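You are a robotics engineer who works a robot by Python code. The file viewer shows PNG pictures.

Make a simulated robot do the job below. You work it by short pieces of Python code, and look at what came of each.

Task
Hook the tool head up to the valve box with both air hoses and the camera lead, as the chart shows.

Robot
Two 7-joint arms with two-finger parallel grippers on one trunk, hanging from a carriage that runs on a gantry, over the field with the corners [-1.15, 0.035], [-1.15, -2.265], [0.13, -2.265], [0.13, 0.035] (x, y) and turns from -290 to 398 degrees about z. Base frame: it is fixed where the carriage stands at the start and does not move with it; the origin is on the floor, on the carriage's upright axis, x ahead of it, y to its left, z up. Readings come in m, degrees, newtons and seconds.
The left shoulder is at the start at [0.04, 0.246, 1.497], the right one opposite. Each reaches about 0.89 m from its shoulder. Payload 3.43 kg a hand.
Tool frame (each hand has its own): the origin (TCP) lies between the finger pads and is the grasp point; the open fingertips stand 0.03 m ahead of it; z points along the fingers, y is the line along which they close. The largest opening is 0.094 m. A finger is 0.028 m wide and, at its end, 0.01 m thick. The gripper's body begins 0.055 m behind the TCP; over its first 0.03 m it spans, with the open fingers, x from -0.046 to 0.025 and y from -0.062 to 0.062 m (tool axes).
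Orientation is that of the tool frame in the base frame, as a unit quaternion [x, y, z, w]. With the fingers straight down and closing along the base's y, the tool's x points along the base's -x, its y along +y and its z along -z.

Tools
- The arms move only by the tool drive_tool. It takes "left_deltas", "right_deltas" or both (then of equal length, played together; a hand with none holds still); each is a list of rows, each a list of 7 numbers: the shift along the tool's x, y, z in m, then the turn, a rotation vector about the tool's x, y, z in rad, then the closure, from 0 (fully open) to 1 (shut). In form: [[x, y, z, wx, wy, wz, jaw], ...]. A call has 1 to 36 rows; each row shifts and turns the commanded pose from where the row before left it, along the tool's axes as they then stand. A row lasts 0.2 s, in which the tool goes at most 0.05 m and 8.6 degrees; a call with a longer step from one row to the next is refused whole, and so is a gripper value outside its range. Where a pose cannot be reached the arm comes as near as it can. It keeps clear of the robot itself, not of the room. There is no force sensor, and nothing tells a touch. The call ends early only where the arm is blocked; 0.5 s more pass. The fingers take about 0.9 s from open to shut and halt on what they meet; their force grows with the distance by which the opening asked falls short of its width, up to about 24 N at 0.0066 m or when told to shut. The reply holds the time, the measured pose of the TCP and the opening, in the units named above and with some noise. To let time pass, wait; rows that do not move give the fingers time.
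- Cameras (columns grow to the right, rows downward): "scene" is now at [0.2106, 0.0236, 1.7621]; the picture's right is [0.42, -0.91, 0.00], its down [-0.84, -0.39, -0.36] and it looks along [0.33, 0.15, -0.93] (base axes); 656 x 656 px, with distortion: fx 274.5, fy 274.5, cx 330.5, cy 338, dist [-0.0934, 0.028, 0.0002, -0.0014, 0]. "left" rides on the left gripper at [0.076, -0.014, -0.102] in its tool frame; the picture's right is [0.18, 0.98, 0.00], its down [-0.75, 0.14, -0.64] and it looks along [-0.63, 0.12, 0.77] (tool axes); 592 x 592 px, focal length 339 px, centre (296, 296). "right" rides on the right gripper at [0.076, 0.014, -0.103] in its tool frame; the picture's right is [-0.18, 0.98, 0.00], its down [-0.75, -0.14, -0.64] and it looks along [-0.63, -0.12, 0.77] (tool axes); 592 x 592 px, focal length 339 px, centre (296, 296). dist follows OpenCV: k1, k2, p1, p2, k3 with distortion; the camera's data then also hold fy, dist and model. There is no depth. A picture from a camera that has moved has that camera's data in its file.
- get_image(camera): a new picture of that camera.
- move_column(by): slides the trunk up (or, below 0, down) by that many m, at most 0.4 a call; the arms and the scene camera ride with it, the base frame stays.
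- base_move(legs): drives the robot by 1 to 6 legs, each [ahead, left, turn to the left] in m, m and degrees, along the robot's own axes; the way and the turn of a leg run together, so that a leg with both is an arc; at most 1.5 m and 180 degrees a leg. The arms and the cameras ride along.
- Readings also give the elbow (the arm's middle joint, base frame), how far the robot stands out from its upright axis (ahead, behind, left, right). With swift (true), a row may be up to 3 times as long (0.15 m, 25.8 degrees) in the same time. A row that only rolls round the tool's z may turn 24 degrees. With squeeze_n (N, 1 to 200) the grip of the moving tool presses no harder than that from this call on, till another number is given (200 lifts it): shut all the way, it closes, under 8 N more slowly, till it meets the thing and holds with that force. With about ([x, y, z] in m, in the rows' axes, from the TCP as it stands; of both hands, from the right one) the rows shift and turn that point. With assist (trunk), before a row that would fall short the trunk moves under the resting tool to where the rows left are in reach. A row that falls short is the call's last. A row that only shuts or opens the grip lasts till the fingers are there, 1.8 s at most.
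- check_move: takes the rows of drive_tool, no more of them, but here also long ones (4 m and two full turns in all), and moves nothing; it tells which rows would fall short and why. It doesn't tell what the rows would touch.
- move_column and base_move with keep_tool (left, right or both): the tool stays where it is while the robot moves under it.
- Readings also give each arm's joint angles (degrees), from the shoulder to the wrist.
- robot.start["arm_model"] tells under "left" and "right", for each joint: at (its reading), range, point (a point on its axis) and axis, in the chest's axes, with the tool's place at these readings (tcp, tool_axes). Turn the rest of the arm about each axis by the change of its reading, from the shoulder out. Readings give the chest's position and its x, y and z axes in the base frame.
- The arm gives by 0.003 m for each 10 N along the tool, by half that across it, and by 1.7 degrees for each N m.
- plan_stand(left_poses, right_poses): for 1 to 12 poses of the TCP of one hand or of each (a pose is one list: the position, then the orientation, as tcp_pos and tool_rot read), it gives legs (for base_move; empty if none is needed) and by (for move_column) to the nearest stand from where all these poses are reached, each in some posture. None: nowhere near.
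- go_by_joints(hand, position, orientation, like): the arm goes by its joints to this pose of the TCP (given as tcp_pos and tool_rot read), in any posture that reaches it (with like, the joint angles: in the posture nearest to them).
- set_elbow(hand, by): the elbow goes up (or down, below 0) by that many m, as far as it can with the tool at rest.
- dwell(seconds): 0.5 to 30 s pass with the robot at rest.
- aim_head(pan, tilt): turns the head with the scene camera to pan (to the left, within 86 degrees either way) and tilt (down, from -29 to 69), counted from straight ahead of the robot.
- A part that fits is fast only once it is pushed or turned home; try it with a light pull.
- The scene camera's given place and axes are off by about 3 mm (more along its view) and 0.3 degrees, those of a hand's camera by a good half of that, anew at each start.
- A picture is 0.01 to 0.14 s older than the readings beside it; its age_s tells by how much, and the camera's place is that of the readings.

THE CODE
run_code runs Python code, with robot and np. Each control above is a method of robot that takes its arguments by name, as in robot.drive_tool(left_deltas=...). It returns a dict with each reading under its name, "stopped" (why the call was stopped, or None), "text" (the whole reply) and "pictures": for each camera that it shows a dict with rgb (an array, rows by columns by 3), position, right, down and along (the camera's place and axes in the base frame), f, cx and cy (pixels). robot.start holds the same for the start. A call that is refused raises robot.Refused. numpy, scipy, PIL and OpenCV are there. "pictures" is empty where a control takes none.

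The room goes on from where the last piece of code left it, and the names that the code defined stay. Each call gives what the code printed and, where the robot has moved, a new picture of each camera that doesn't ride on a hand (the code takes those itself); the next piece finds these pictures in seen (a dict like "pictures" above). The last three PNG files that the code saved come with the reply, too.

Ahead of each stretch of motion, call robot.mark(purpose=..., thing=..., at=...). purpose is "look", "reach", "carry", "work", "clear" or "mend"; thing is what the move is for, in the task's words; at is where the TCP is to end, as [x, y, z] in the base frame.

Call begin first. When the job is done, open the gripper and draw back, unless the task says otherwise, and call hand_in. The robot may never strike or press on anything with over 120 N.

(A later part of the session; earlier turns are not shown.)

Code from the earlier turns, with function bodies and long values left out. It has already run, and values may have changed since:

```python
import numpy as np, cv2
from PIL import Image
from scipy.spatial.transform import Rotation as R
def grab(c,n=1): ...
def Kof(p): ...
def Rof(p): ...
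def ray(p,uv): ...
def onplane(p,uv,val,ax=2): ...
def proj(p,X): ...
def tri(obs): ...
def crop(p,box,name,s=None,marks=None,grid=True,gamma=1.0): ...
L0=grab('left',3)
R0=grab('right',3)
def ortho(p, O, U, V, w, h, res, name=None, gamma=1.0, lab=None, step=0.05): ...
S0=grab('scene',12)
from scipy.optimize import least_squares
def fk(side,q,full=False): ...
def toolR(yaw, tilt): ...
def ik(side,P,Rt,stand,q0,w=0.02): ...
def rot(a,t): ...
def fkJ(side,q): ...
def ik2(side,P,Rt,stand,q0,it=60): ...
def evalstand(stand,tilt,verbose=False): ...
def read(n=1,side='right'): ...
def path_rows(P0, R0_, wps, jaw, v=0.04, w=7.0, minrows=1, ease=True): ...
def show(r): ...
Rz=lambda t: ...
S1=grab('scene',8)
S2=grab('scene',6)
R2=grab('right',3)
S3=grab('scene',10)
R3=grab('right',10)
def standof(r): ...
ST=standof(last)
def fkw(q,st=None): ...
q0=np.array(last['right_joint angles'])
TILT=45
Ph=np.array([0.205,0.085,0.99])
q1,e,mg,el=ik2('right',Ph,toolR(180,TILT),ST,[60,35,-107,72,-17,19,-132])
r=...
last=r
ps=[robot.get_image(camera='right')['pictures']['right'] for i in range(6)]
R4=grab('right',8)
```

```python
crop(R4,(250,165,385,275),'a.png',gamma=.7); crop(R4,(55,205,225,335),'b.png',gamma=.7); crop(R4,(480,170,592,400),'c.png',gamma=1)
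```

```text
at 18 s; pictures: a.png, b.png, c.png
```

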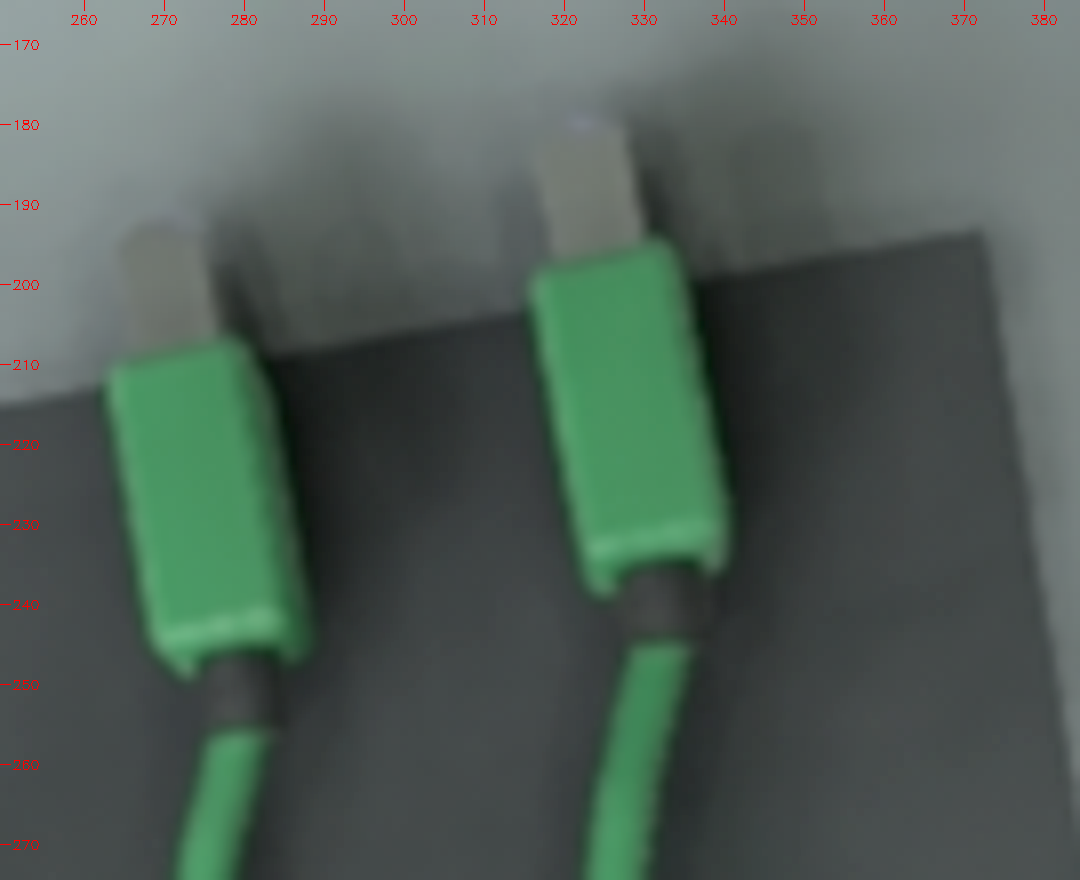

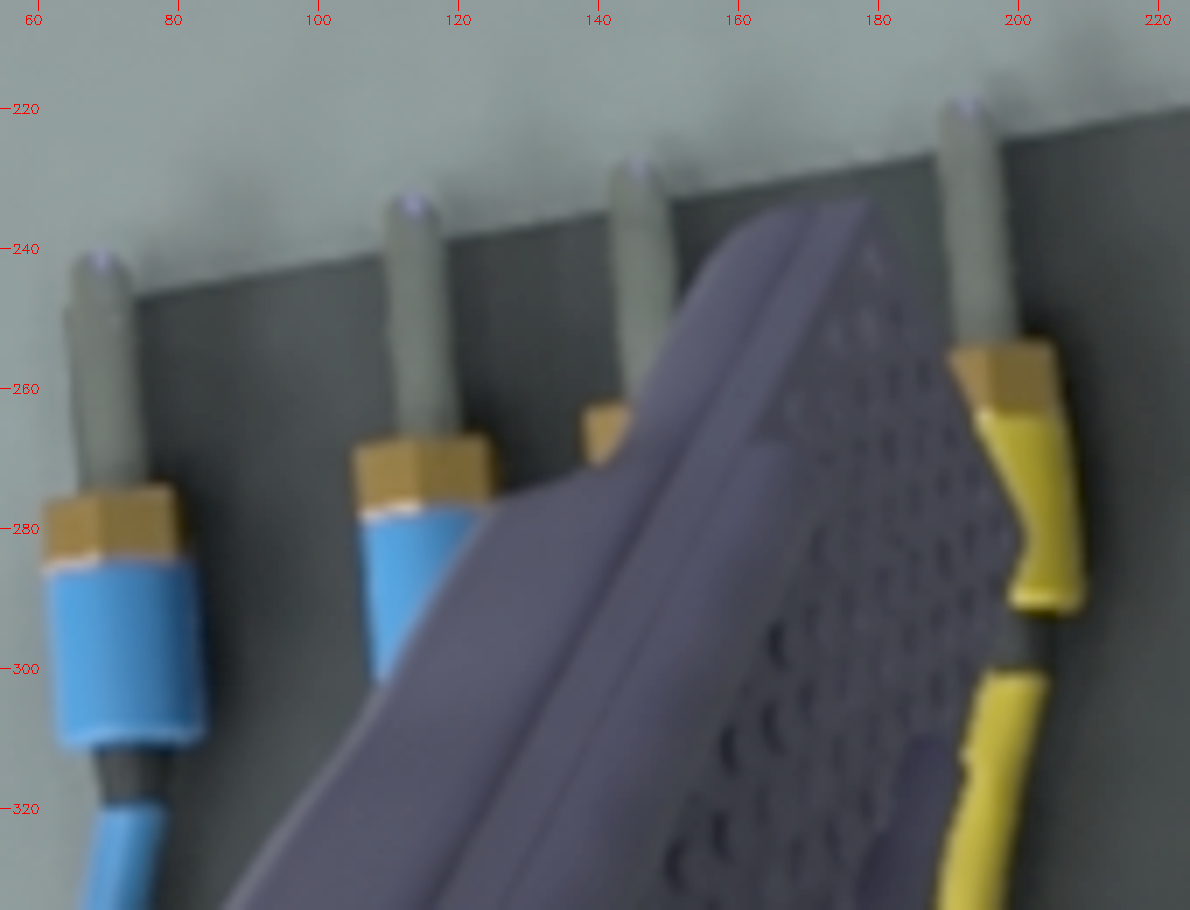

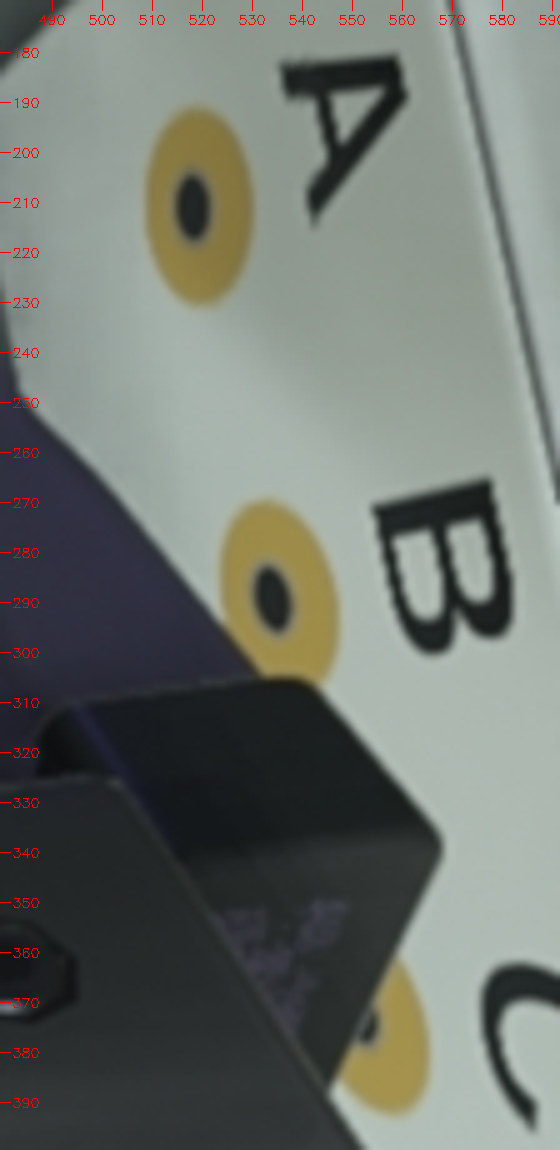

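```python
from scipy import ndimage as ndi
def gray(p): return p['rgb'].astype(float).mean(2)
def darkc(p,uv,ru,rv):
    g=gray(p); u,v=uv
    for it in range(3):
        uu,vv=np.meshgrid(np.arange(int(u-ru-1),int(u+ru+2)),np.arange(int(v-rv-1),int(v+rv+2)))
        G=g[vv,uu]; m=((uu-u)/ru)**2+((vv-v)/rv)**2<=1
        lo=G[m].min(); hi=np.percentile(G[m],80); w=np.clip((lo+0.65*(hi-lo)-G),0,0.45*(hi-lo))*m
        u=(w*uu).sum()/w.sum(); v=(w*vv).sum()/w.sum()
    return np.array([u,v])
def edgepts(img,a,b,half=3.0,n=None):
    a=np.array(a,float);b=np.array(b,float);L=np.linalg.norm(b-a);t=(b-a)/L;nn=np.array([-t[1],t[0]])
    out=[];ss=np.arange(-half,half+.01,0.1)
    for s in np.linspace(0,L,n or max(4,int(L))):
        P=a+s*t+ss[:,None]*nn; v=ndi.map_coordinates(img,[P[:,1],P[:,0]],order=3,mode='nearest',prefilter=False)
        d=np.abs(np.gradient(v)); w=np.clip(d-0.5*d.max(),0,None); out.append(a+s*t+nn*(w@ss/w.sum()))
    return np.array(out)
def fitline(P):
    for i in range(3):
        c=P.mean(0);_,_,Vt=np.linalg.svd(P-c);n=Vt[1];e=(P-c)@n;P=P[abs(e)<=max(2*e.std(),0.05)]
    return n,n@c
def corner(p,c,a,b,half=3,skip=4):
    g=gray(p);c=np.array(c,float);Ls=[]
    for e in (a,b):
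        e=np.array(e,float);t=(e-c)/np.linalg.norm(e-c);Ls.append(fitline(edgepts(g,c+skip*t,e,half)))
    return np.linalg.solve(np.array([l[0] for l in Ls]),np.array([l[1] for l in Ls]))
views={'R0':R0,'R2':R2,'R3':R3,'R4':R4}
obs={}
obs['mat']={'R2':corner(R2,(381.8,74.5),(383.7,52),(330,76)),'R3':corner(R3,(396,85),(398.7,60),(345,86.5)),'R4':corner(R4,(372.3,193.3),(342,198.5),(383,262))}
X0={'A':(0.176,0.215,0.905),'B':(0.222,0.215,0.905),'C':(0.269,0.215,0.905),'X':(0.324,0.215,0.905),'Y':(0.371,0.215,0.905)}
for k,X in X0.items():
    obs[k]={}
    for v in ['R2','R3']:
        obs[k][v]=darkc(views[v],proj(views[v],X)[0],8 if k in 'XY' else 6,3)
obs['A']['R4']=darkc(R4,(518,211),6,10); obs['B']['R4']=darkc(R4,(534,289.5),6,10)
for k,o in obs.items():
    print(k,{v:u.round(2) for v,u in o.items()},tri([(views[v],u) for v,u in o.items()]))
crop(R4,(390,180,460,280),'a.png',gamma=.7); crop(R4,(140,220,220,320),'b.png',gamma=.7)
```

```text
mat {'R2': array([381.61,  74.72]), 'R3': array([395.89,  85.11]), 'R4': array([372.63, 192.82])} (array([0.13653924, 0.13686681, 0.87682763]), [0.001, 0.0022, 0.003])
A {'R2': array([346.84, 146.69]), 'R3': array([355.1 , 169.27]), 'R4': array([518.12, 211.03])} (array([0.17471128, 0.21358614, 0.90323872]), [0.0012, 0.0025, 0.0027])
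B {'R2': array([311.36, 147.53]), 'R3': array([313.71, 170.12]), 'R4': array([534.06, 289.35])} (array([0.22124175, 0.21649851, 0.89616036]), [0.0014, 0.002, 0.0015])
C {'R2': array([276. , 148.5]), 'R3': array([272.43, 171.03])} (array([0.26556664, 0.20047553, 0.94678039]), [0.0003, 0.0003])
X {'R2': array([232.74, 149.53]), 'R3': array([222.24, 172.12])} (array([0.31734388, 0.20194365, 0.9426176 ]), [0.0001, 0.0001])
Y {'R2': array([197.83, 150.35]), 'R3': array([181.16, 173.05])} (array([0.35933826, 0.20203647, 0.9426474 ]), [0.0002, 0.0002])
at 18 s; pictures: a.png, b.png
```

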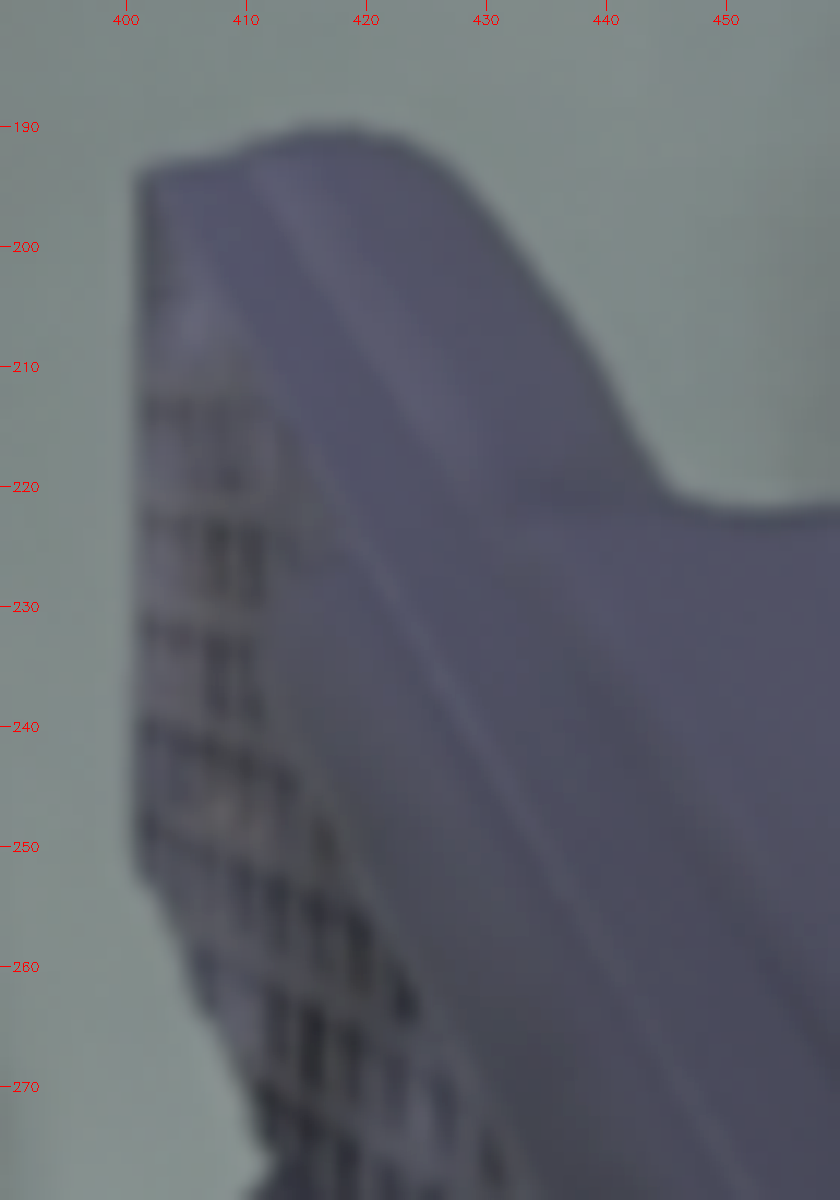

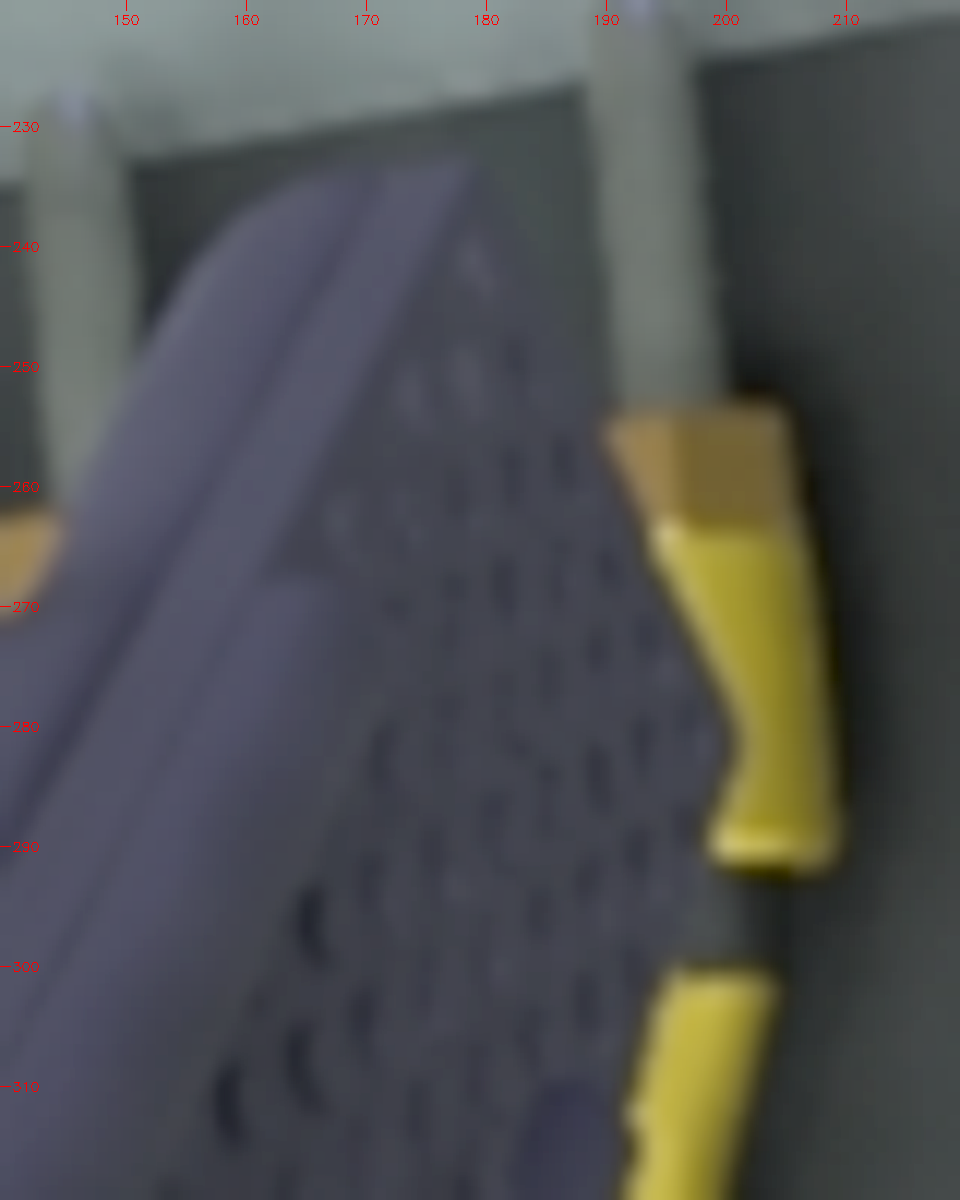

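```python
np.set_printoptions(suppress=True,precision=4,linewidth=150)
rd={'R0':([0.5788,-0.2185,1.2625],[0,1,0,0]),'R2':([0.2401,0.1559,1.2628],[0.763,-0.646,0,0]),'R3':([0.2415,0.1563,1.1826],[0.763,-0.646,0,0]),'R4':([0.2053,0.0846,0.9887],[0.001,0.924,-0.001,-0.381])}
for k,(P,q) in rd.items():
    Rt=R.from_quat(q).as_matrix();p=views[k]
    print(k,Rt.T@(p['position']-P),np.degrees(R.from_matrix(Rt.T@Rof(p)).as_rotvec()),p['along'],p['right'])
print(last['text'])
print(robot.get_image(camera='right')['text'], robot.get_image(camera='right')['taken'])
fing={(0.014,0.047,0.03):(400.8,193.3),(-0.014,0.047,0.03):(400.8,252.3),(0.014,-0.047,0.03):(179,232.7),(-0.014,-0.047,0.03):(201.3,281)}
Rt=R.from_quat(rd['R4'][1]).as_matrix()
for X,uv in fing.items(): print(X,uv,proj(R4,rd['R4'][0]+Rt@np.array(X)))
```

```text
R0 [ 0.0766  0.0148 -0.1038] [-28.9389 -34.9434  95.9886] [ 0.6312 -0.1187 -0.7666] [ 0.1835  0.983  -0.001 ]
R2 [ 0.0768  0.014  -0.1039] [-28.8841 -34.8649  96.1255] [ 0.0135  0.6408 -0.7676] [-0.9998  0.0207 -0.0002]
R3 [ 0.0757  0.015  -0.1051] [-28.8394 -34.9239  96.0465] [ 0.0141  0.6411 -0.7674] [-0.9998  0.0198 -0.0017]
R4 [ 0.0774  0.014  -0.1041] [-29.0281 -34.9554  95.9148] [-0.0914 -0.1201 -0.9885] [ 0.13    0.9827 -0.1314]
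clock: 18.3
left_tcp_pos: [-0.183, -0.017, 1.0815]
left_tool_rot: [0.719, -0.607, -0.26, -0.219]
left_gripper_width: 0.0941
left_joint angles: [-6.9, 6.1, -6.8, 126.5, 4.9, -79.5, 4.3]
left_elbow: [-0.1575, -0.4675, 1.0799]
right_tcp_pos: [0.2053, 0.0846, 0.9887]
right_tool_rot: [0.001, 0.924, -0.001, -0.381]
right_gripper_width: 0.094
right_joint angles: [69.1, 49.8, -101.3, 87.6, -29.6, 19.4, -132.1]
right_elbow: [0.5557, -0.1094, 1.3251]
trunk travel left (down, up): [-0.57, 0.211]
robot x, y, heading: [0.1206, -0.4524, 99.6]
stands out: [0.578, 0.094, 0.335, 0.561]
chest position: [0.1213, -0.4506, 1.4194]
chest axes: [[-0.166, 0.9861, 0.0], [-0.9861, -0.166, -0.0001], [-0.0001, 0.0, 1.0]]
head pan, tilt: [-38.0, 55.9]
taken 
(0.014, 0.047, 0.03) (400.8, 193.3) [[403.5864 190.8169]]
(-0.014, 0.047, 0.03) (400.8, 252.3) [[402.4726 248.3377]]
(0.014, -0.047, 0.03) (179, 232.7) [[186.7578 228.1542]]
(-0.014, -0.047, 0.03) (201.3, 281) [[208.6077 277.941 ]]
at 18 s; pictures: none, as the robot has not moved
```

```python
L4=grab('left',1)
for p,P,q in [(L0,robot.start['left_tcp_pos'],robot.start['left_tool_rot']),(L4,last['left_tcp_pos'],last['left_tool_rot'])]:
    Rt=R.from_quat(q).as_matrix(); print(Rt.T@(p['position']-P),np.degrees(R.from_matrix(Rt.T@Rof(p)).as_rotvec()))
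for nm,p in [('S0',S0),('S1',S1),('S2',S2),('S3',S3)]: print(nm,p['position'],p['along'],p['right'])
S4=grab('scene',8);print(S4['position'],S4['along'],S4['right'])
# mat corners in scene views
for nm,p in [('S0',S0),('S2',S2),('S3',S3),('S4',S4)]:
    print(nm,proj(p,[(0.127,0.142,0.85),(0.127,-0.119,0.85),(0.813,0.142,0.85),(0.813,-0.119,0.85)]).round(1).tolist())
crop(R0,(350,170,570,260),'a.png')
```

```text
[ 0.0773 -0.0156 -0.1032] [-33.221  -27.5885  76.0223]
[ 0.0756 -0.0133 -0.1011] [-33.1689 -27.6954  75.9793]
S0 [0.2106 0.0236 1.7621] [ 0.3282  0.1535 -0.932 ] [ 0.4237 -0.9058  0.    ]
S1 [0.2107 0.0236 1.7622] [ 0.3283  0.1534 -0.932 ] [ 0.4237 -0.9058  0.0001]
S2 [ 0.0633 -0.2471  1.7621] [-0.2057  0.2982 -0.9321] [0.823  0.568  0.0001]
S3 [ 0.1288 -0.2306  1.6987] [ 0.2667  0.4928 -0.8283] [ 0.8795 -0.476   0.    ]
[ 0.1288 -0.2306  1.6979] [ 0.2668  0.4927 -0.8283] [ 0.8794 -0.4761  0.0001]
S0 [[284.7, 451.7], [361.6, 490.3], [368.3, 280.5], [431.8, 305.9]]
S2 [[408.5, 356.8], [369.3, 420.5], [591.3, 471.8], [567.1, 554.5]]
S3 [[275.5, 401.0], [311.0, 477.8], [437.7, 321.4], [485.5, 373.2]]
S4 [[275.4, 400.9], [311.0, 477.8], [437.7, 321.3], [485.5, 373.1]]
at 18 s; pictures: a.png
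```

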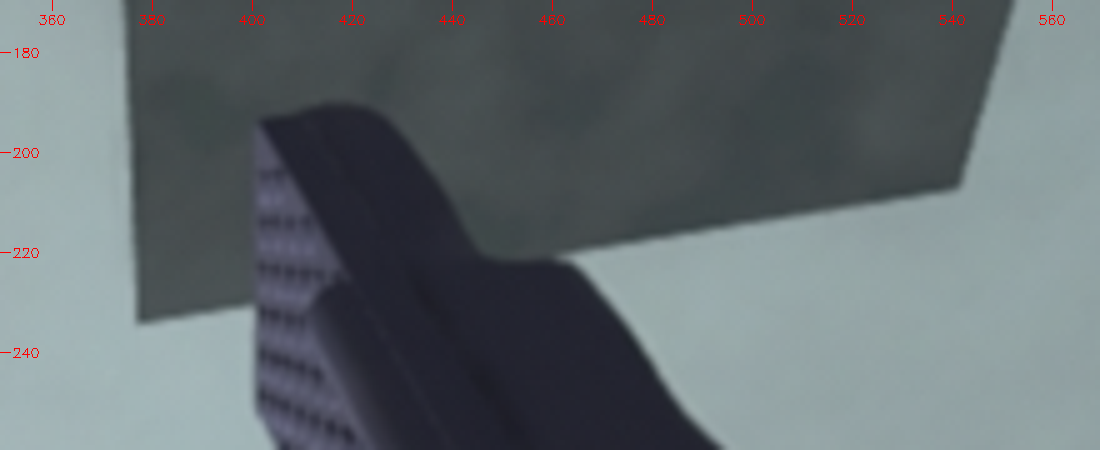

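```python
for i in range(2):
    r=robot.dwell(seconds=0.5); p=grab('right',4)
    print(r['right_tcp_pos'],r['right_tool_rot'],p['position'],p['along'],p['right'],darkc(p,(518,211),6,10),corner(p,(372.3,193.3),(342,198.5),(383,262)))
last=r
print(obs['A']['R4'],obs['mat']['R4'])
```

```text
[0.2052, 0.0845, 0.9886] [0.001, 0.924, 0.0, -0.381] [0.2237 0.0989 1.1169] [-0.0915 -0.1209 -0.9884] [ 0.1305  0.9826 -0.1323] [518.9147 210.7539] [373.0601 192.6927]
[0.2051, 0.0845, 0.9886] [0.001, 0.924, -0.001, -0.381] [0.2236 0.099  1.1169] [-0.0915 -0.121  -0.9884] [ 0.1305  0.9825 -0.1324] [518.9093 210.8435] [373.0215 192.6733]
[518.125  211.0303] [372.6269 192.8199]
at 19 s; pictures: scene
```

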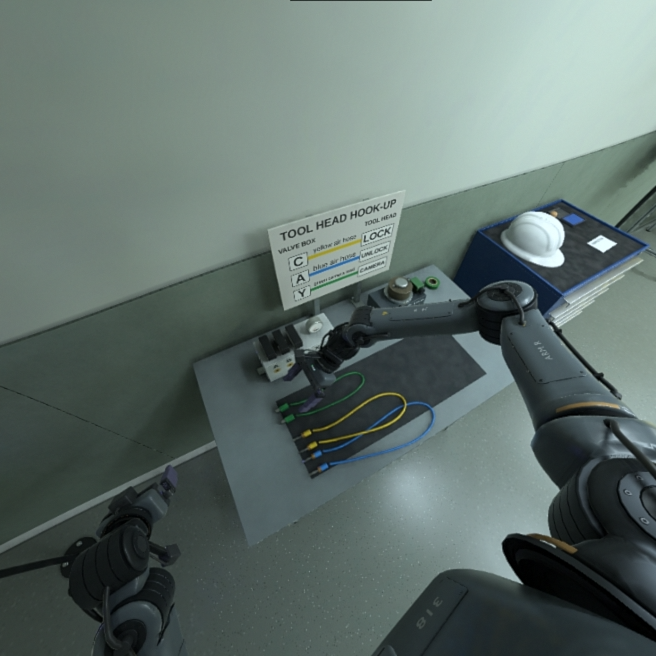

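```python
R4=grab('right',8); views['R4']=R4; views.update(S0=S0,S2=S2,S3=S3)
obs['A']['R4']=darkc(R4,(518,211),6,10); obs['B']['R4']=darkc(R4,(534,289.5),6,10); obs['mat']['R4']=corner(R4,(372.8,192.8),(342,198.5),(383,262))
MC={'mat':(0.127,0.142,0.85),'m2':(0.127,-0.119,0.85),'m3':(0.813,0.142,0.85),'m4':(0.813,-0.119,0.85)}
nb={'mat':((1,0),(0,-0.2)),'m3':((-1,0),(0,-1)),'m4':((-1,0),(0,1))}
for k in nb:
    obs.setdefault(k,{})
    for v in ['S0','S2','S3']:
        p=views[v];X=np.array(MC[k]);c=proj(p,X)[0]
        for it in range(2):
            a=proj(p,X+0.1*np.r_[nb[k][0],0])[0]-proj(p,X)[0];b=proj(p,X+0.1*np.r_[nb[k][1],0])[0]-proj(p,X)[0]
            c=corner(p,c,c+a,c+b,half=3.5 if it==0 else 2.5,skip=2.5)
        obs[k][v]=c
obs['m3']['R0']=corner(R0,(541.5,207),(470,220),(551,171)); obs['m4']['R0']=corner(R0,(377,234),(375,171),(398,230.3))
for k in 'ABC':
    obs[k]['S3']=darkc(S3,proj(S3,np.array(X0[k])-[0.005,0,0.003])[0],2.5,1.8)
print({k:{v:u.round(1).tolist() for v,u in o.items()} for k,o in obs.items()})
def adj(p,d,dv=None):
    q=dict(p);Rm=Rof(p);pos=np.array(p['position'])+Rm@d[:3];Rm=Rm@cv2.Rodrigues(np.array(d[3:6],float))[0]
    if dv is not None: pos=pos+dv[:3];Rm=cv2.Rodrigues(np.array(dv[3:6],float))[0]@Rm
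    q['position']=pos;q['right'],q['down'],q['along']=Rm.T;return q
def bundle(obs,views,vs,usef=True,pr=True):
    keys=[k for k in obs if len(obs[k])>=2]; vn=sorted({v for k in keys for v in obs[k]})
    Xi=np.array([tri([(views[v],u) for v,u in obs[k].items()])[0] for k in keys])
    def un(x):
        return x[:6],x[6:12],x[12:12+6*len(vn)].reshape(-1,6),x[12+6*len(vn):].reshape(-1,3)
    def f(x):
        dR,dS,dv,X=un(x); V={v:adj(views[v],dR if v[0]=='R' else dS,dv[i]) for i,v in enumerate(vn)}; e=[]
        for i,k in enumerate(keys):
            for v,u in obs[k].items(): e+=list((proj(V[v],X[i])[0]-u)/(0.15 if v[0]=='R' else 0.25))
        e+=list(dR/[.0018,.0018,.0025,.0035,.0035,.0035])+list(dS/[.003,.003,.004,.0055,.0055,.0055])
        for i,v in enumerate(vn): e+=list(dv[i]/np.repeat(vs.get(v,(0.0002,0.0003)),3))
        ms=[X[keys.index(k)] for k in ['mat','m3','m4'] if k in keys]; e+=[(m[2]-ms[0][2])/0.0002 for m in ms[1:]]
        ms=[X[keys.index(k)] for k in 'ABCXY' if k in keys]
        for m in ms[1:]: e+=[(m[2]-ms[0][2])/0.0001,(m[1]-ms[0][1])/0.0004]
        return np.array(e)
    x0=np.r_[np.zeros(12+6*len(vn)),Xi.ravel()]
    s=least_squares(f,x0,x_scale=0.001,loss='soft_l1',f_scale=2); dR,dS,dv,X=un(s.x)
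    sd=np.sqrt(np.diag(np.linalg.inv(s.jac.T@s.jac))); 
    if pr:
        print('cost',s.cost,'dR',dR*1000,'sd',sd[:6]*1000,'\ndS',dS*1000)
        for i,v in enumerate(vn): print(v,(dv[i]*1000).round(2))
        for i,k in enumerate(keys): print(k,X[i],(un(sd)[3][i]*1000).round(1))
    return dR,dS,dict(zip(keys,X))
dR,dS,PT=bundle(obs,views,{'R2':(0.002,0.003),'S2':(0.002,0.003)})
```

```text
{'mat': {'R2': [381.6, 74.7], 'R3': [395.9, 85.1], 'R4': [373.0, 192.7], 'S0': [284.1, 452.5], 'S2': [409.2, 357.9], 'S3': [275.1, 401.0]}, 'A': {'R2': [346.8, 146.7], 'R3': [355.1, 169.3], 'R4': [518.9, 210.9], 'S3': [276.9, 370.3]}, 'B': {'R2': [311.4, 147.5], 'R3': [313.7, 170.1], 'R4': [534.9, 289.2], 'S3': [289.7, 364.5]}, 'C': {'R2': [276.0, 148.5], 'R3': [272.4, 171.0], 'S3': [302.4, 358.6]}, 'X': {'R2': [232.7, 149.5], 'R3': [222.2, 172.1]}, 'Y': {'R2': [197.8, 150.3], 'R3': [181.2, 173.1]}, 'm3': {'S0': [368.0, 280.2], 'S2': [593.9, 474.0], 'S3': [438.0, 321.1], 'R0': [541.3, 207.4]}, 'm4': {'S0': [432.2, 305.8], 'S2': [570.1, 558.4], 'S3': [486.3, 373.3], 'R0': [376.9, 234.4]}}
cost 6.454895387836496 dR [ 2.6943 -1.4452 -0.3876  0.3979  1.4329  3.3339] sd [0.9184 0.9158 1.6158 2.2802 2.142  1.4311] 
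dS [ 2.2868 -0.6687  3.5683  1.9374 -0.5119 -0.4593]
R0 [ 0.03 -0.01  0.01 -0.   -0.05 -0.02]
R2 [ 0.68  1.19  1.71  0.45 -1.    0.17]
R3 [-0.   -0.05 -0.03 -0.04  0.    0.01]
R4 [-0.01  0.03 -0.    0.02  0.01 -0.01]
S0 [-0.03 -0.05 -0.01 -0.09  0.07 -0.04]
S2 [ 0.19  0.58 -0.43  1.2   0.4   0.65]
S3 [ 0.    0.05  0.02  0.11 -0.01  0.05]
mat [0.1292 0.14   0.8602] [0.9 0.7 2.3]
A [0.1741 0.2104 0.9134] [0.8 0.8 2.2]
B [0.2193 0.2104 0.9134] [0.7 0.9 2.2]
C [0.2646 0.2105 0.9134] [0.8 0.9 2.2]
X [0.32   0.2105 0.9134] [0.9 0.9 2.2]
Y [0.3652 0.2104 0.9134] [1.  0.9 2.2]
m3 [0.8093 0.1413 0.8602] [1.4 1.6 2.3]
m4 [ 0.8098 -0.1186  0.8602] [1.5 1.  2.3]
at 19 s; pictures: none, as the robot has not moved
```

```python
from skimage import measure
```

```text
Traceback (most recent call last):
  File "code23", line 2, in <module>
    from skimage import measure
ModuleNotFoundError: No module named 'skimage'
at 19 s; pictures: none, as the robot has not moved
```

```python
def cal(p): return adj(p,dR)
def chan(p,kind):
    a=p['rgb'].astype(float); r,g,b=a[...,0],a[...,1],a[...,2]
    if kind=='green': return g-(r+b)/2
    if kind=='yellow': return (r+g)/2-b
    if kind=='blue': return b-r
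    if kind=='brass': return r-b
    return a.mean(2)
def contour(img,thr,box,s=5):
    x0,y0,x1,y1=[int(v) for v in box]; x0=max(x0,0);y0=max(y0,0)
    sub=cv2.resize(img[y0:y1,x0:x1].astype(np.float32),None,fx=s,fy=s,interpolation=cv2.INTER_CUBIC)
    cs,_=cv2.findContours((sub>thr).astype(np.uint8),cv2.RETR_EXTERNAL,cv2.CHAIN_APPROX_NONE)
    return [(c[:,0,:]+.5)/s-.5+[x0,y0] for c in cs]
def hulldist(uv,P):
    h=cv2.convexHull(uv.astype(np.float32),returnPoints=False).ravel(); H=uv[h]; E=np.roll(H,-1,0)-H
    N=np.c_[E[:,1],-E[:,0]]; N/=np.linalg.norm(N,axis=1)[:,None]+1e-12
    if ((H.mean(0)-H)*N).sum(1).mean()>0: N=-N
    return (P@N.T-(H*N).sum(1)).max(1)
def frameyp(yaw,pitch=0,roll=0): return R.from_euler('ZYX',[yaw,-pitch,roll],degrees=True).as_matrix()
def boxpts(F,Rm,L,W,H,r=0.001,x0=0):
    pts=[]
    for sx in (0,1):
        for sy in (-1,1):
            for sz in (-1,1):
                c=np.array([x0-r if sx else x0-L+r,sy*(W/2-r),sz*(H/2-r)]);sg=np.array([1 if sx else -1,sy,sz])
                for d in [(1,0,0),(0,1,0),(0,0,1),(.707,.707,0),(.707,0,.707),(0,.707,.707),(.577,.577,.577)]: pts.append(c+r*sg*np.array(d))
    return np.array(F)+np.array(pts)@Rm.T
def bodycontour(p,kind,uv,half=32,frac=0.5):
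    im=chan(p,kind); u,v=[int(round(t)) for t in uv]; hi=np.median(im[v-2:v+3,u-2:u+3]); lo=np.median(im[max(v-half,0):v+half,max(u-half,0):u+half])
    cs=contour(im,lo+frac*(hi-lo),(u-half,v-half,u+half,v+half))
    cs=[c for c in cs if cv2.pointPolygonTest(c.astype(np.float32),(float(u),float(v)),False)>0]
    c=cs[0]; h=cv2.convexHull(c.astype(np.float32))[:,0,:].astype(float)
    return c[hulldist(h,c)>-0.7][::3]
V=[(cal(R3),bodycontour(R3,'green',(389,45))),(cal(R4),bodycontour(R4,'green',(328,215)))]
ZM=0.8602
def fitbox(V,x0,fixdims=None):
    def un(x): return (x[:3],frameyp(x[3]*100),*(fixdims or x[4:7]))
    def f(x):
        F,Rm,L,W,H=un(x); P=boxpts(F,Rm,L,W,H)
        return np.r_[np.concatenate([hulldist(proj(p,P),c) for p,c in V]),(F[2]-H/2-ZM)*1000]
    s=least_squares(f,x0,x_scale=0.001,diff_step=1e-4,loss='soft_l1',f_scale=0.4); return s.x,np.std(s.fun)
x,e=fitbox(V,[0.131,0.104,0.868,1.8,0.028,0.014,0.016]);print(x,e)
V2=[(cal(R4),bodycontour(R4,'green',(274,227)))]
x2,e=fitbox(V2,[0.131,0.064,0.868,1.8,0.028,0.014,0.016]);print(x2,e)
```

```text
[0.1318 0.1034 0.8726 1.8245 0.0269 0.013  0.01  ] 0.5367328762505765
[0.1306 0.0617 0.8649 1.827  0.0281 0.0127 0.0094] 0.18808851192972761
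at 19 s; pictures: none, as the robot has not moved
```

```python
def overlay(p,box,name,ptsets,gamma=0.7,s=None,polys=()):
    x0,y0,x1,y1=[int(v) for v in box]; s=s or max(1,int(1100/max(x1-x0,y1-y0)))
    crop(p,box,name,s=s,gamma=gamma); a=np.array(Image.open(name)); cols=[(255,0,0),(0,255,255),(255,0,255),(255,255,0)]
    for i,P in enumerate(ptsets):
        for m in P: cv2.circle(a,(int((m[0]-x0+.5)*s),int((m[1]-y0+.5)*s)),1,cols[i%4],-1)
    for P in polys:
        h=cv2.convexHull(np.array(P,np.float32))[:,0,:]; cv2.polylines(a,[((h-[x0,y0]+.5)*s).astype(np.int32)],True,(255,0,255),1,cv2.LINE_AA)
    Image.fromarray(a).save(name)
overlay(R4,(250,170,350,270),'a.png',[V[1][1],V2[0][1]],gamma=0.5)
overlay(R3,(360,20,430,65),'b.png',[V[0][1]],gamma=0.5)
```

```text
at 19 s; pictures: a.png, b.png
```

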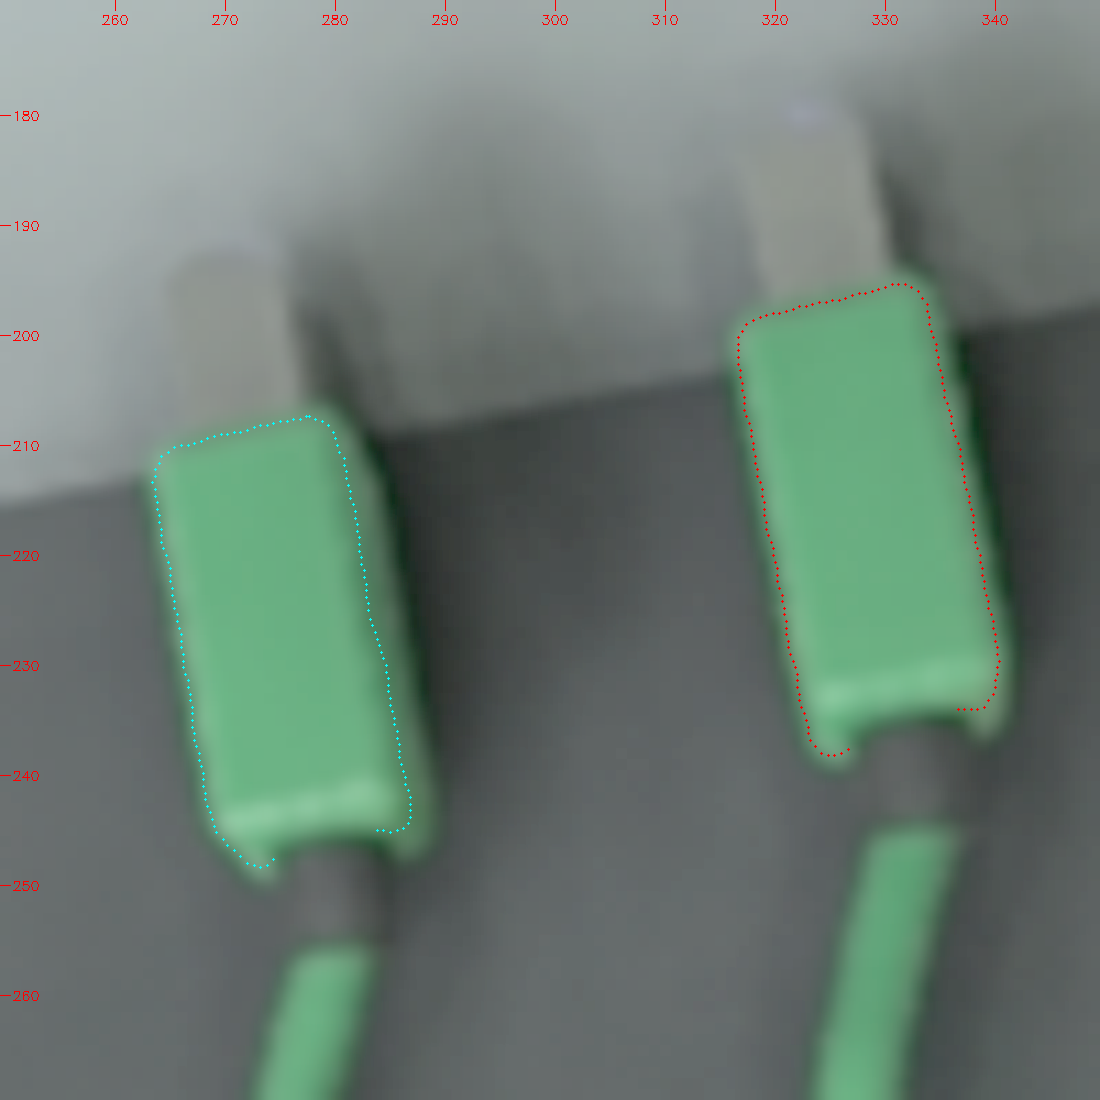

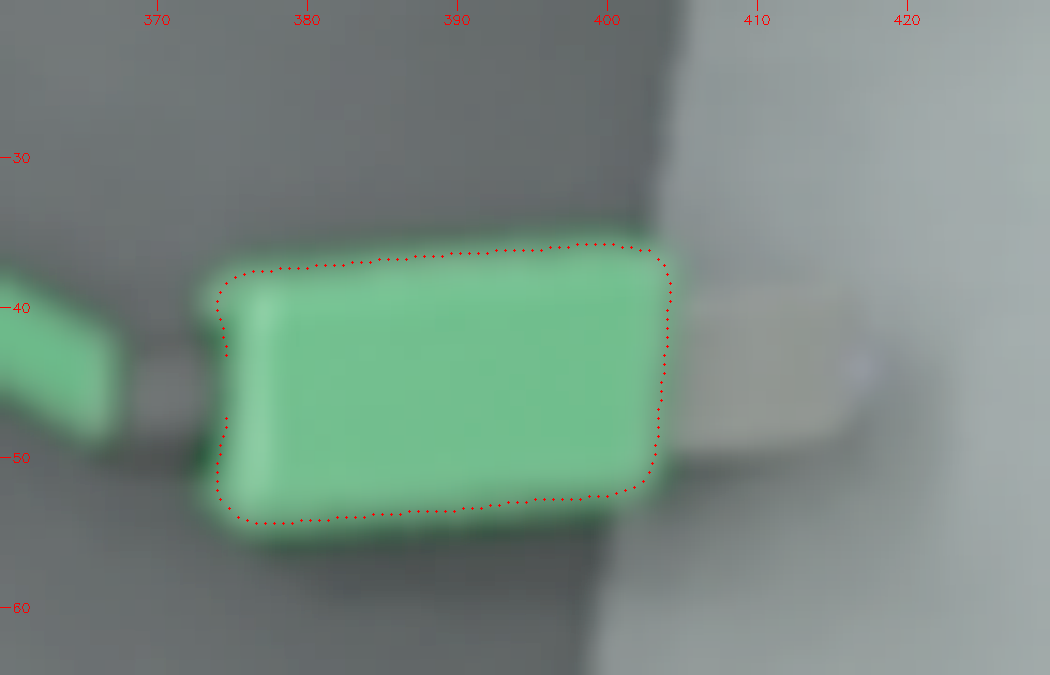

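```python
def pose(r): return np.array(r['right_tcp_pos']),R.from_quat(r['right_tool_rot']).as_matrix()
CMD=[Ph.copy(),toolR(180,TILT)]
LOG=[]
def jawof(w): return float(np.clip(1-w/0.094,0,1))
def go(wps,jaw,v=0.04,w=7.0,minrows=1,check=True,extra=0,**kw):
    global last,CMD
    rows=path_rows(CMD[0],CMD[1],wps,jaw,v,w,minrows)
    rows+=[[0,0,0,0,0,0,rows[-1][6]]]*extra
    if check:
        t=robot.check_move(right_deltas=rows)['text']
        if 'every row is in reach' not in t: print('NOT RUN:',t); return None
    r=robot.drive_tool(right_deltas=rows,**kw); last=r
    CMD=[np.array(wps[-1][0],float),np.array(wps[-1][1])]
    P,Rm=pose(r); LOG.append((CMD,r))
    print('t',r['clock'],'rows',len(rows),'stopped',r['stopped'],'tcp',P,'err mm',((P-CMD[0])*1000).round(1),'rot err',np.degrees(R.from_matrix(Rm@CMD[1].T).as_rotvec()).round(2),'w',r['right_gripper_width'],'q',r['right_joint angles'])
    return r
r=go([((0.172,0.104,0.932),toolR(182,TILT))],jawof(0.028),v=0.025,minrows=5)
R5=grab('right',8); views['R5']=R5
P,Rt=pose(r); print(Rt.T@(R5['position']-P),np.degrees(R.from_matrix(Rt.T@Rof(R5)).as_rotvec()))
crop(R5,(0,0,592,400),'a.png',gamma=.8); crop(R5,(220,130,400,310),'b.png',gamma=.6)
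```

```text
t 20.8 rows 5 stopped None tcp [0.1726 0.1048 0.9325] err mm [0.6 0.8 0.5] rot err [ 0.17 -0.07 -0.09] w 0.0277 q [64.7, 38.4, -102.8, 72.2, -26.4, 23.5, -135.6]
[ 0.0769  0.0137 -0.1022] [-28.9857 -34.808   96.0611]
at 21 s; pictures: scene, a.png, b.png
```

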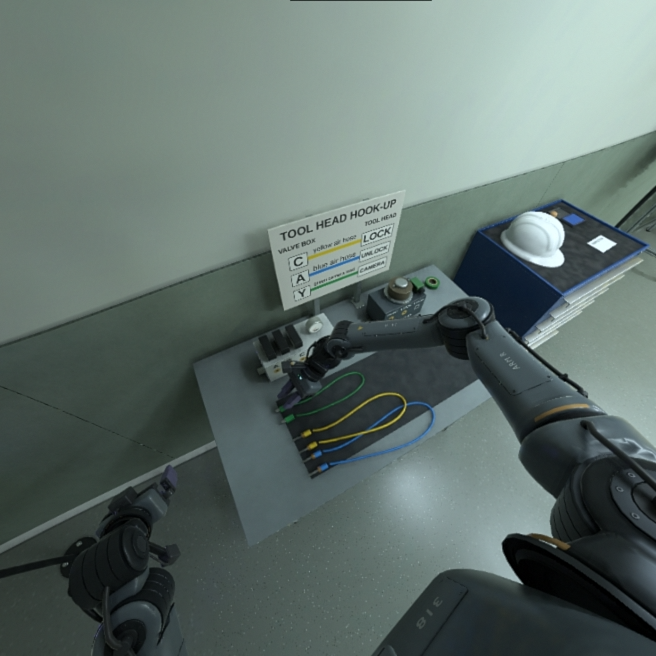

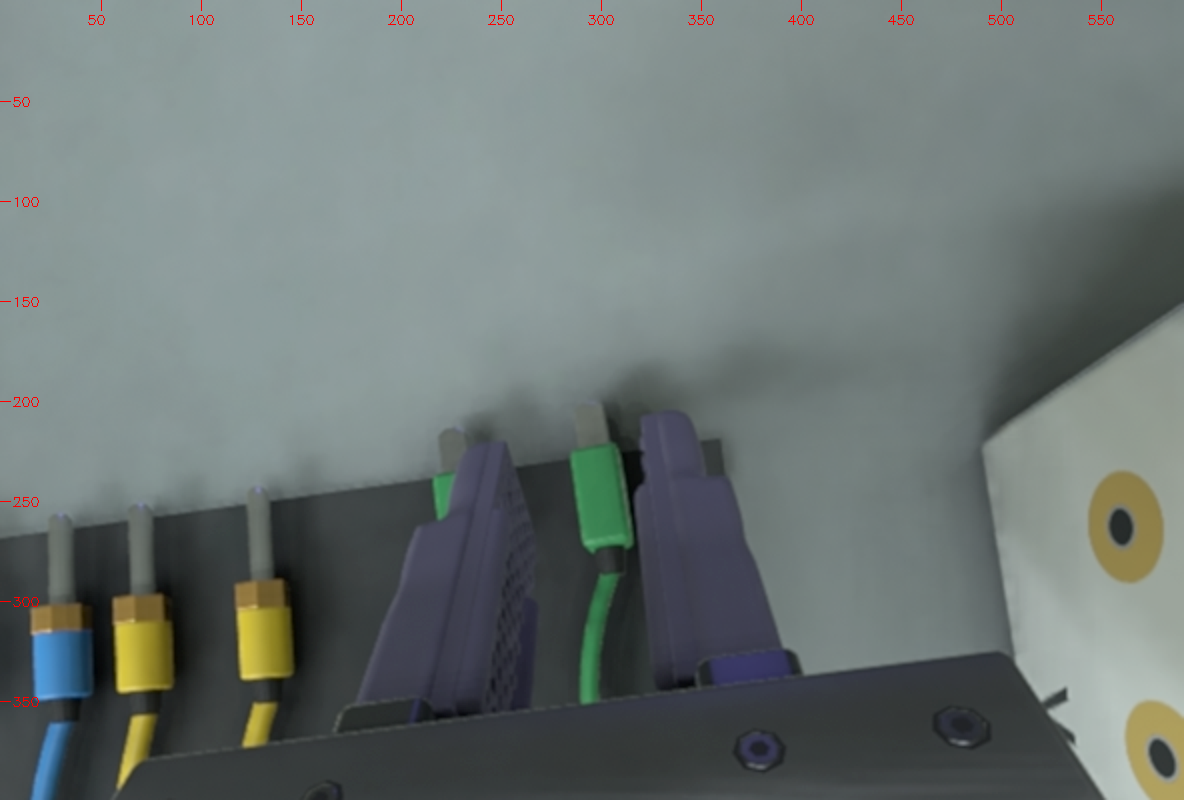

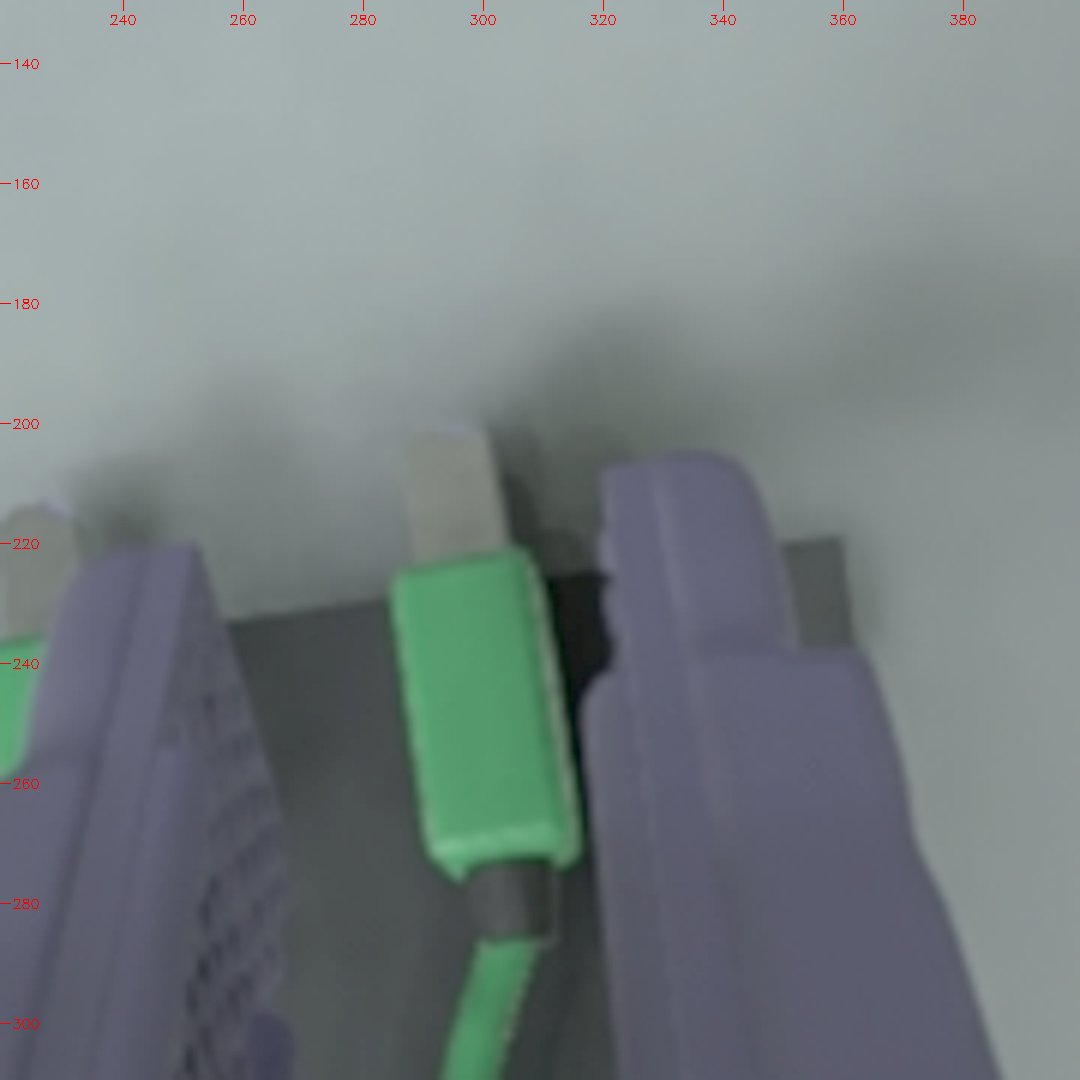

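```python
obs['A']['R5']=darkc(R5,(560,262.5),9,14); obs['B']['R5']=darkc(R5,(580.3,379),9,14)
obs['mat']['R5']=corner(R5,(359.5,218.8),(351,220),(361.3,235),half=2.5,skip=2)
print(obs['A']['R5'],obs['B']['R5'],obs['mat']['R5'])
dR,dS,PT=bundle(obs,views,{'R2':(0.002,0.003),'S2':(0.002,0.003)})
# alternative: camera poses derived from the TCP readings
rd['R4']=([0.2051,0.0845,0.9886],[0.001,0.924,-0.001,-0.381]); rd['R5']=(last['right_tcp_pos'],last['right_tool_rot'])
MR=R.from_matrix([R.from_quat(q).as_matrix().T@Rof(views[k]) for k,(P,q) in rd.items()]).mean().as_matrix()
MT=np.array([0.0764,0.0143,-0.1034])
v2=dict(views)
for k,(P,q) in rd.items():
    p=dict(views[k]); Rt=Rof(p)@MR.T; p['position']=np.array(P)+Rt@MT; v2[k]=p
_=bundle(obs,v2,{'R2':(0.002,0.003),'S2':(0.002,0.003)})
```

```text
[560.064  263.0369] [580.6808 378.7114] [359.9166 218.5293]
cost 10.764365515876715 dR [ 2.3772 -1.5465 -0.2992 -0.0419  2.25    3.9622] sd [0.8507 0.7762 1.5664 1.7223 1.9553 1.3933] 
dS [ 2.2367 -0.8399  3.0972  2.0625 -0.6127 -0.5382]
R0 [ 0.03 -0.01  0.01 -0.02 -0.04 -0.02]
R2 [ 0.8   1.03  1.39  0.76 -0.75 -0.14]
R3 [-0.02 -0.04 -0.05 -0.03  0.03 -0.02]
R4 [-0.11  0.3   0.22  0.16  0.08 -0.01]
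R5 [ 0.11 -0.25 -0.2  -0.12 -0.06  0.02]
S0 [-0.04 -0.04 -0.01 -0.08  0.1  -0.03]
S2 [ 0.09  0.49 -0.34  1.27  0.28  0.66]
S3 [ 0.02  0.05  0.02  0.11 -0.03  0.03]
mat [0.129  0.1403 0.8602] [0.8 0.6 2.1]
A [0.1742 0.2101 0.9145] [0.7 0.7 1.8]
B [0.2193 0.2102 0.9145] [0.7 0.7 1.8]
C [0.2644 0.2102 0.9145] [0.7 0.7 1.8]
X [0.3196 0.2102 0.9145] [0.8 0.7 1.8]
Y [0.3647 0.2101 0.9145] [0.9 0.8 1.8]
m3 [0.8098 0.1417 0.8602] [1.2 1.5 2.1]
m4 [ 0.8101 -0.1185  0.8602] [1.3 1.  2.1]
cost 23.144769100668327 dR [ 1.8901 -1.8624 -0.4403 -2.334   3.2681  4.9865] sd [0.8603 0.7959 1.5776 1.771  2.0672 1.4233] 
dS [ 2.0578 -0.7863  3.2791  2.7408  0.558  -0.1641]
R0 [ 0.02 -0.01  0.   -0.02 -0.02 -0.02]
R2 [ 1.37  0.2  -0.63  0.26 -1.89 -0.61]
R3 [-0.06  0.   -0.08  0.01  0.03  0.01]
R4 [ 0.24  0.54  0.77  0.21 -0.07 -0.03]
R5 [-0.2  -0.59 -0.39 -0.17  0.08  0.01]
S0 [-0.03 -0.01 -0.   -0.02  0.06 -0.02]
S2 [ 0.38  0.38 -0.39  0.69 -0.09  0.43]
S3 [ 0.02  0.03  0.01  0.06 -0.04  0.02]
mat [0.1302 0.1401 0.8611] [0.9 0.7 2.2]
A [0.1754 0.2088 0.9169] [0.7 0.7 1.8]
B [0.22   0.2088 0.917 ] [0.7 0.7 1.8]
C [0.2647 0.2088 0.9169] [0.8 0.7 1.8]
X [0.3193 0.2088 0.9169] [0.8 0.8 1.8]
Y [0.3639 0.2087 0.9169] [0.9 0.8 1.8]
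m3 [0.8106 0.141  0.8611] [1.3 1.5 2.2]
m4 [ 0.8107 -0.119   0.8611] [1.4 1.  2.2]
at 21 s; pictures: none, as the robot has not moved
```

```python
RC=MR@cv2.Rodrigues(dR[3:])[0]; TC=MT+MR@dR[:3]; print('mount from bundle',TC)
def camtool(T=None,Rm=None):
    Rm=RC if Rm is None else Rm
    return dict(position=TC if T is None else T,right=Rm[:,0],down=Rm[:,1],along=Rm[:,2],f=339.,cx=296.,cy=296.)
FO=[(1,1,.094,(400.8,193.3)),(-1,1,.094,(400.8,252.3)),(1,-1,.094,(179,232.7)),(-1,-1,.094,(201.3,281)),(1,1,.0277,(319.8,207.3)),(1,-1,.0277,(252.6,220.0)),(-1,-1,.0277,(268,271))]
def f(x): return np.concatenate([proj(camtool(x[:3]),[sx*x[3],sy*(w/2+x[4]),0.03])[0]-uv for sx,sy,w,uv in FO])
s=least_squares(f,[*TC,0.014,0],x_scale=0.001); print(s.x,s.fun.round(1))
_=ortho(cal(R5),(0.11,0.125,0.877),(1,0,0),(0,-1,0),0.07,0.04,0.0001,'a.png',gamma=.6,step=0.005)
_=ortho(cal(R4),(0.11,0.125,0.877),(1,0,0),(0,-1,0),0.07,0.04,0.0001,'b.png',gamma=.6,step=0.005)
_=ortho(cal(R3),(0.11,0.125,0.877),(1,0,0),(0,-1,0),0.07,0.04,0.0001,'c.png',gamma=.6,step=0.005)
im=np.vstack([np.array(Image.open(n)) for n in ['a.png','b.png','c.png']]); Image.fromarray(im).save('d.png')
```

```text
mount from bundle [ 0.0773  0.0169 -0.1026]
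[ 0.0768  0.0158 -0.1013  0.0138  0.0006] [ 0.3  0.1 -0.3 -1.6 -0.1 -0.1  0.5  1.  -0.1  0.5 -0.1 -0.4 -0.1  0.6]
at 21 s; pictures: b.png, c.png, d.png
```

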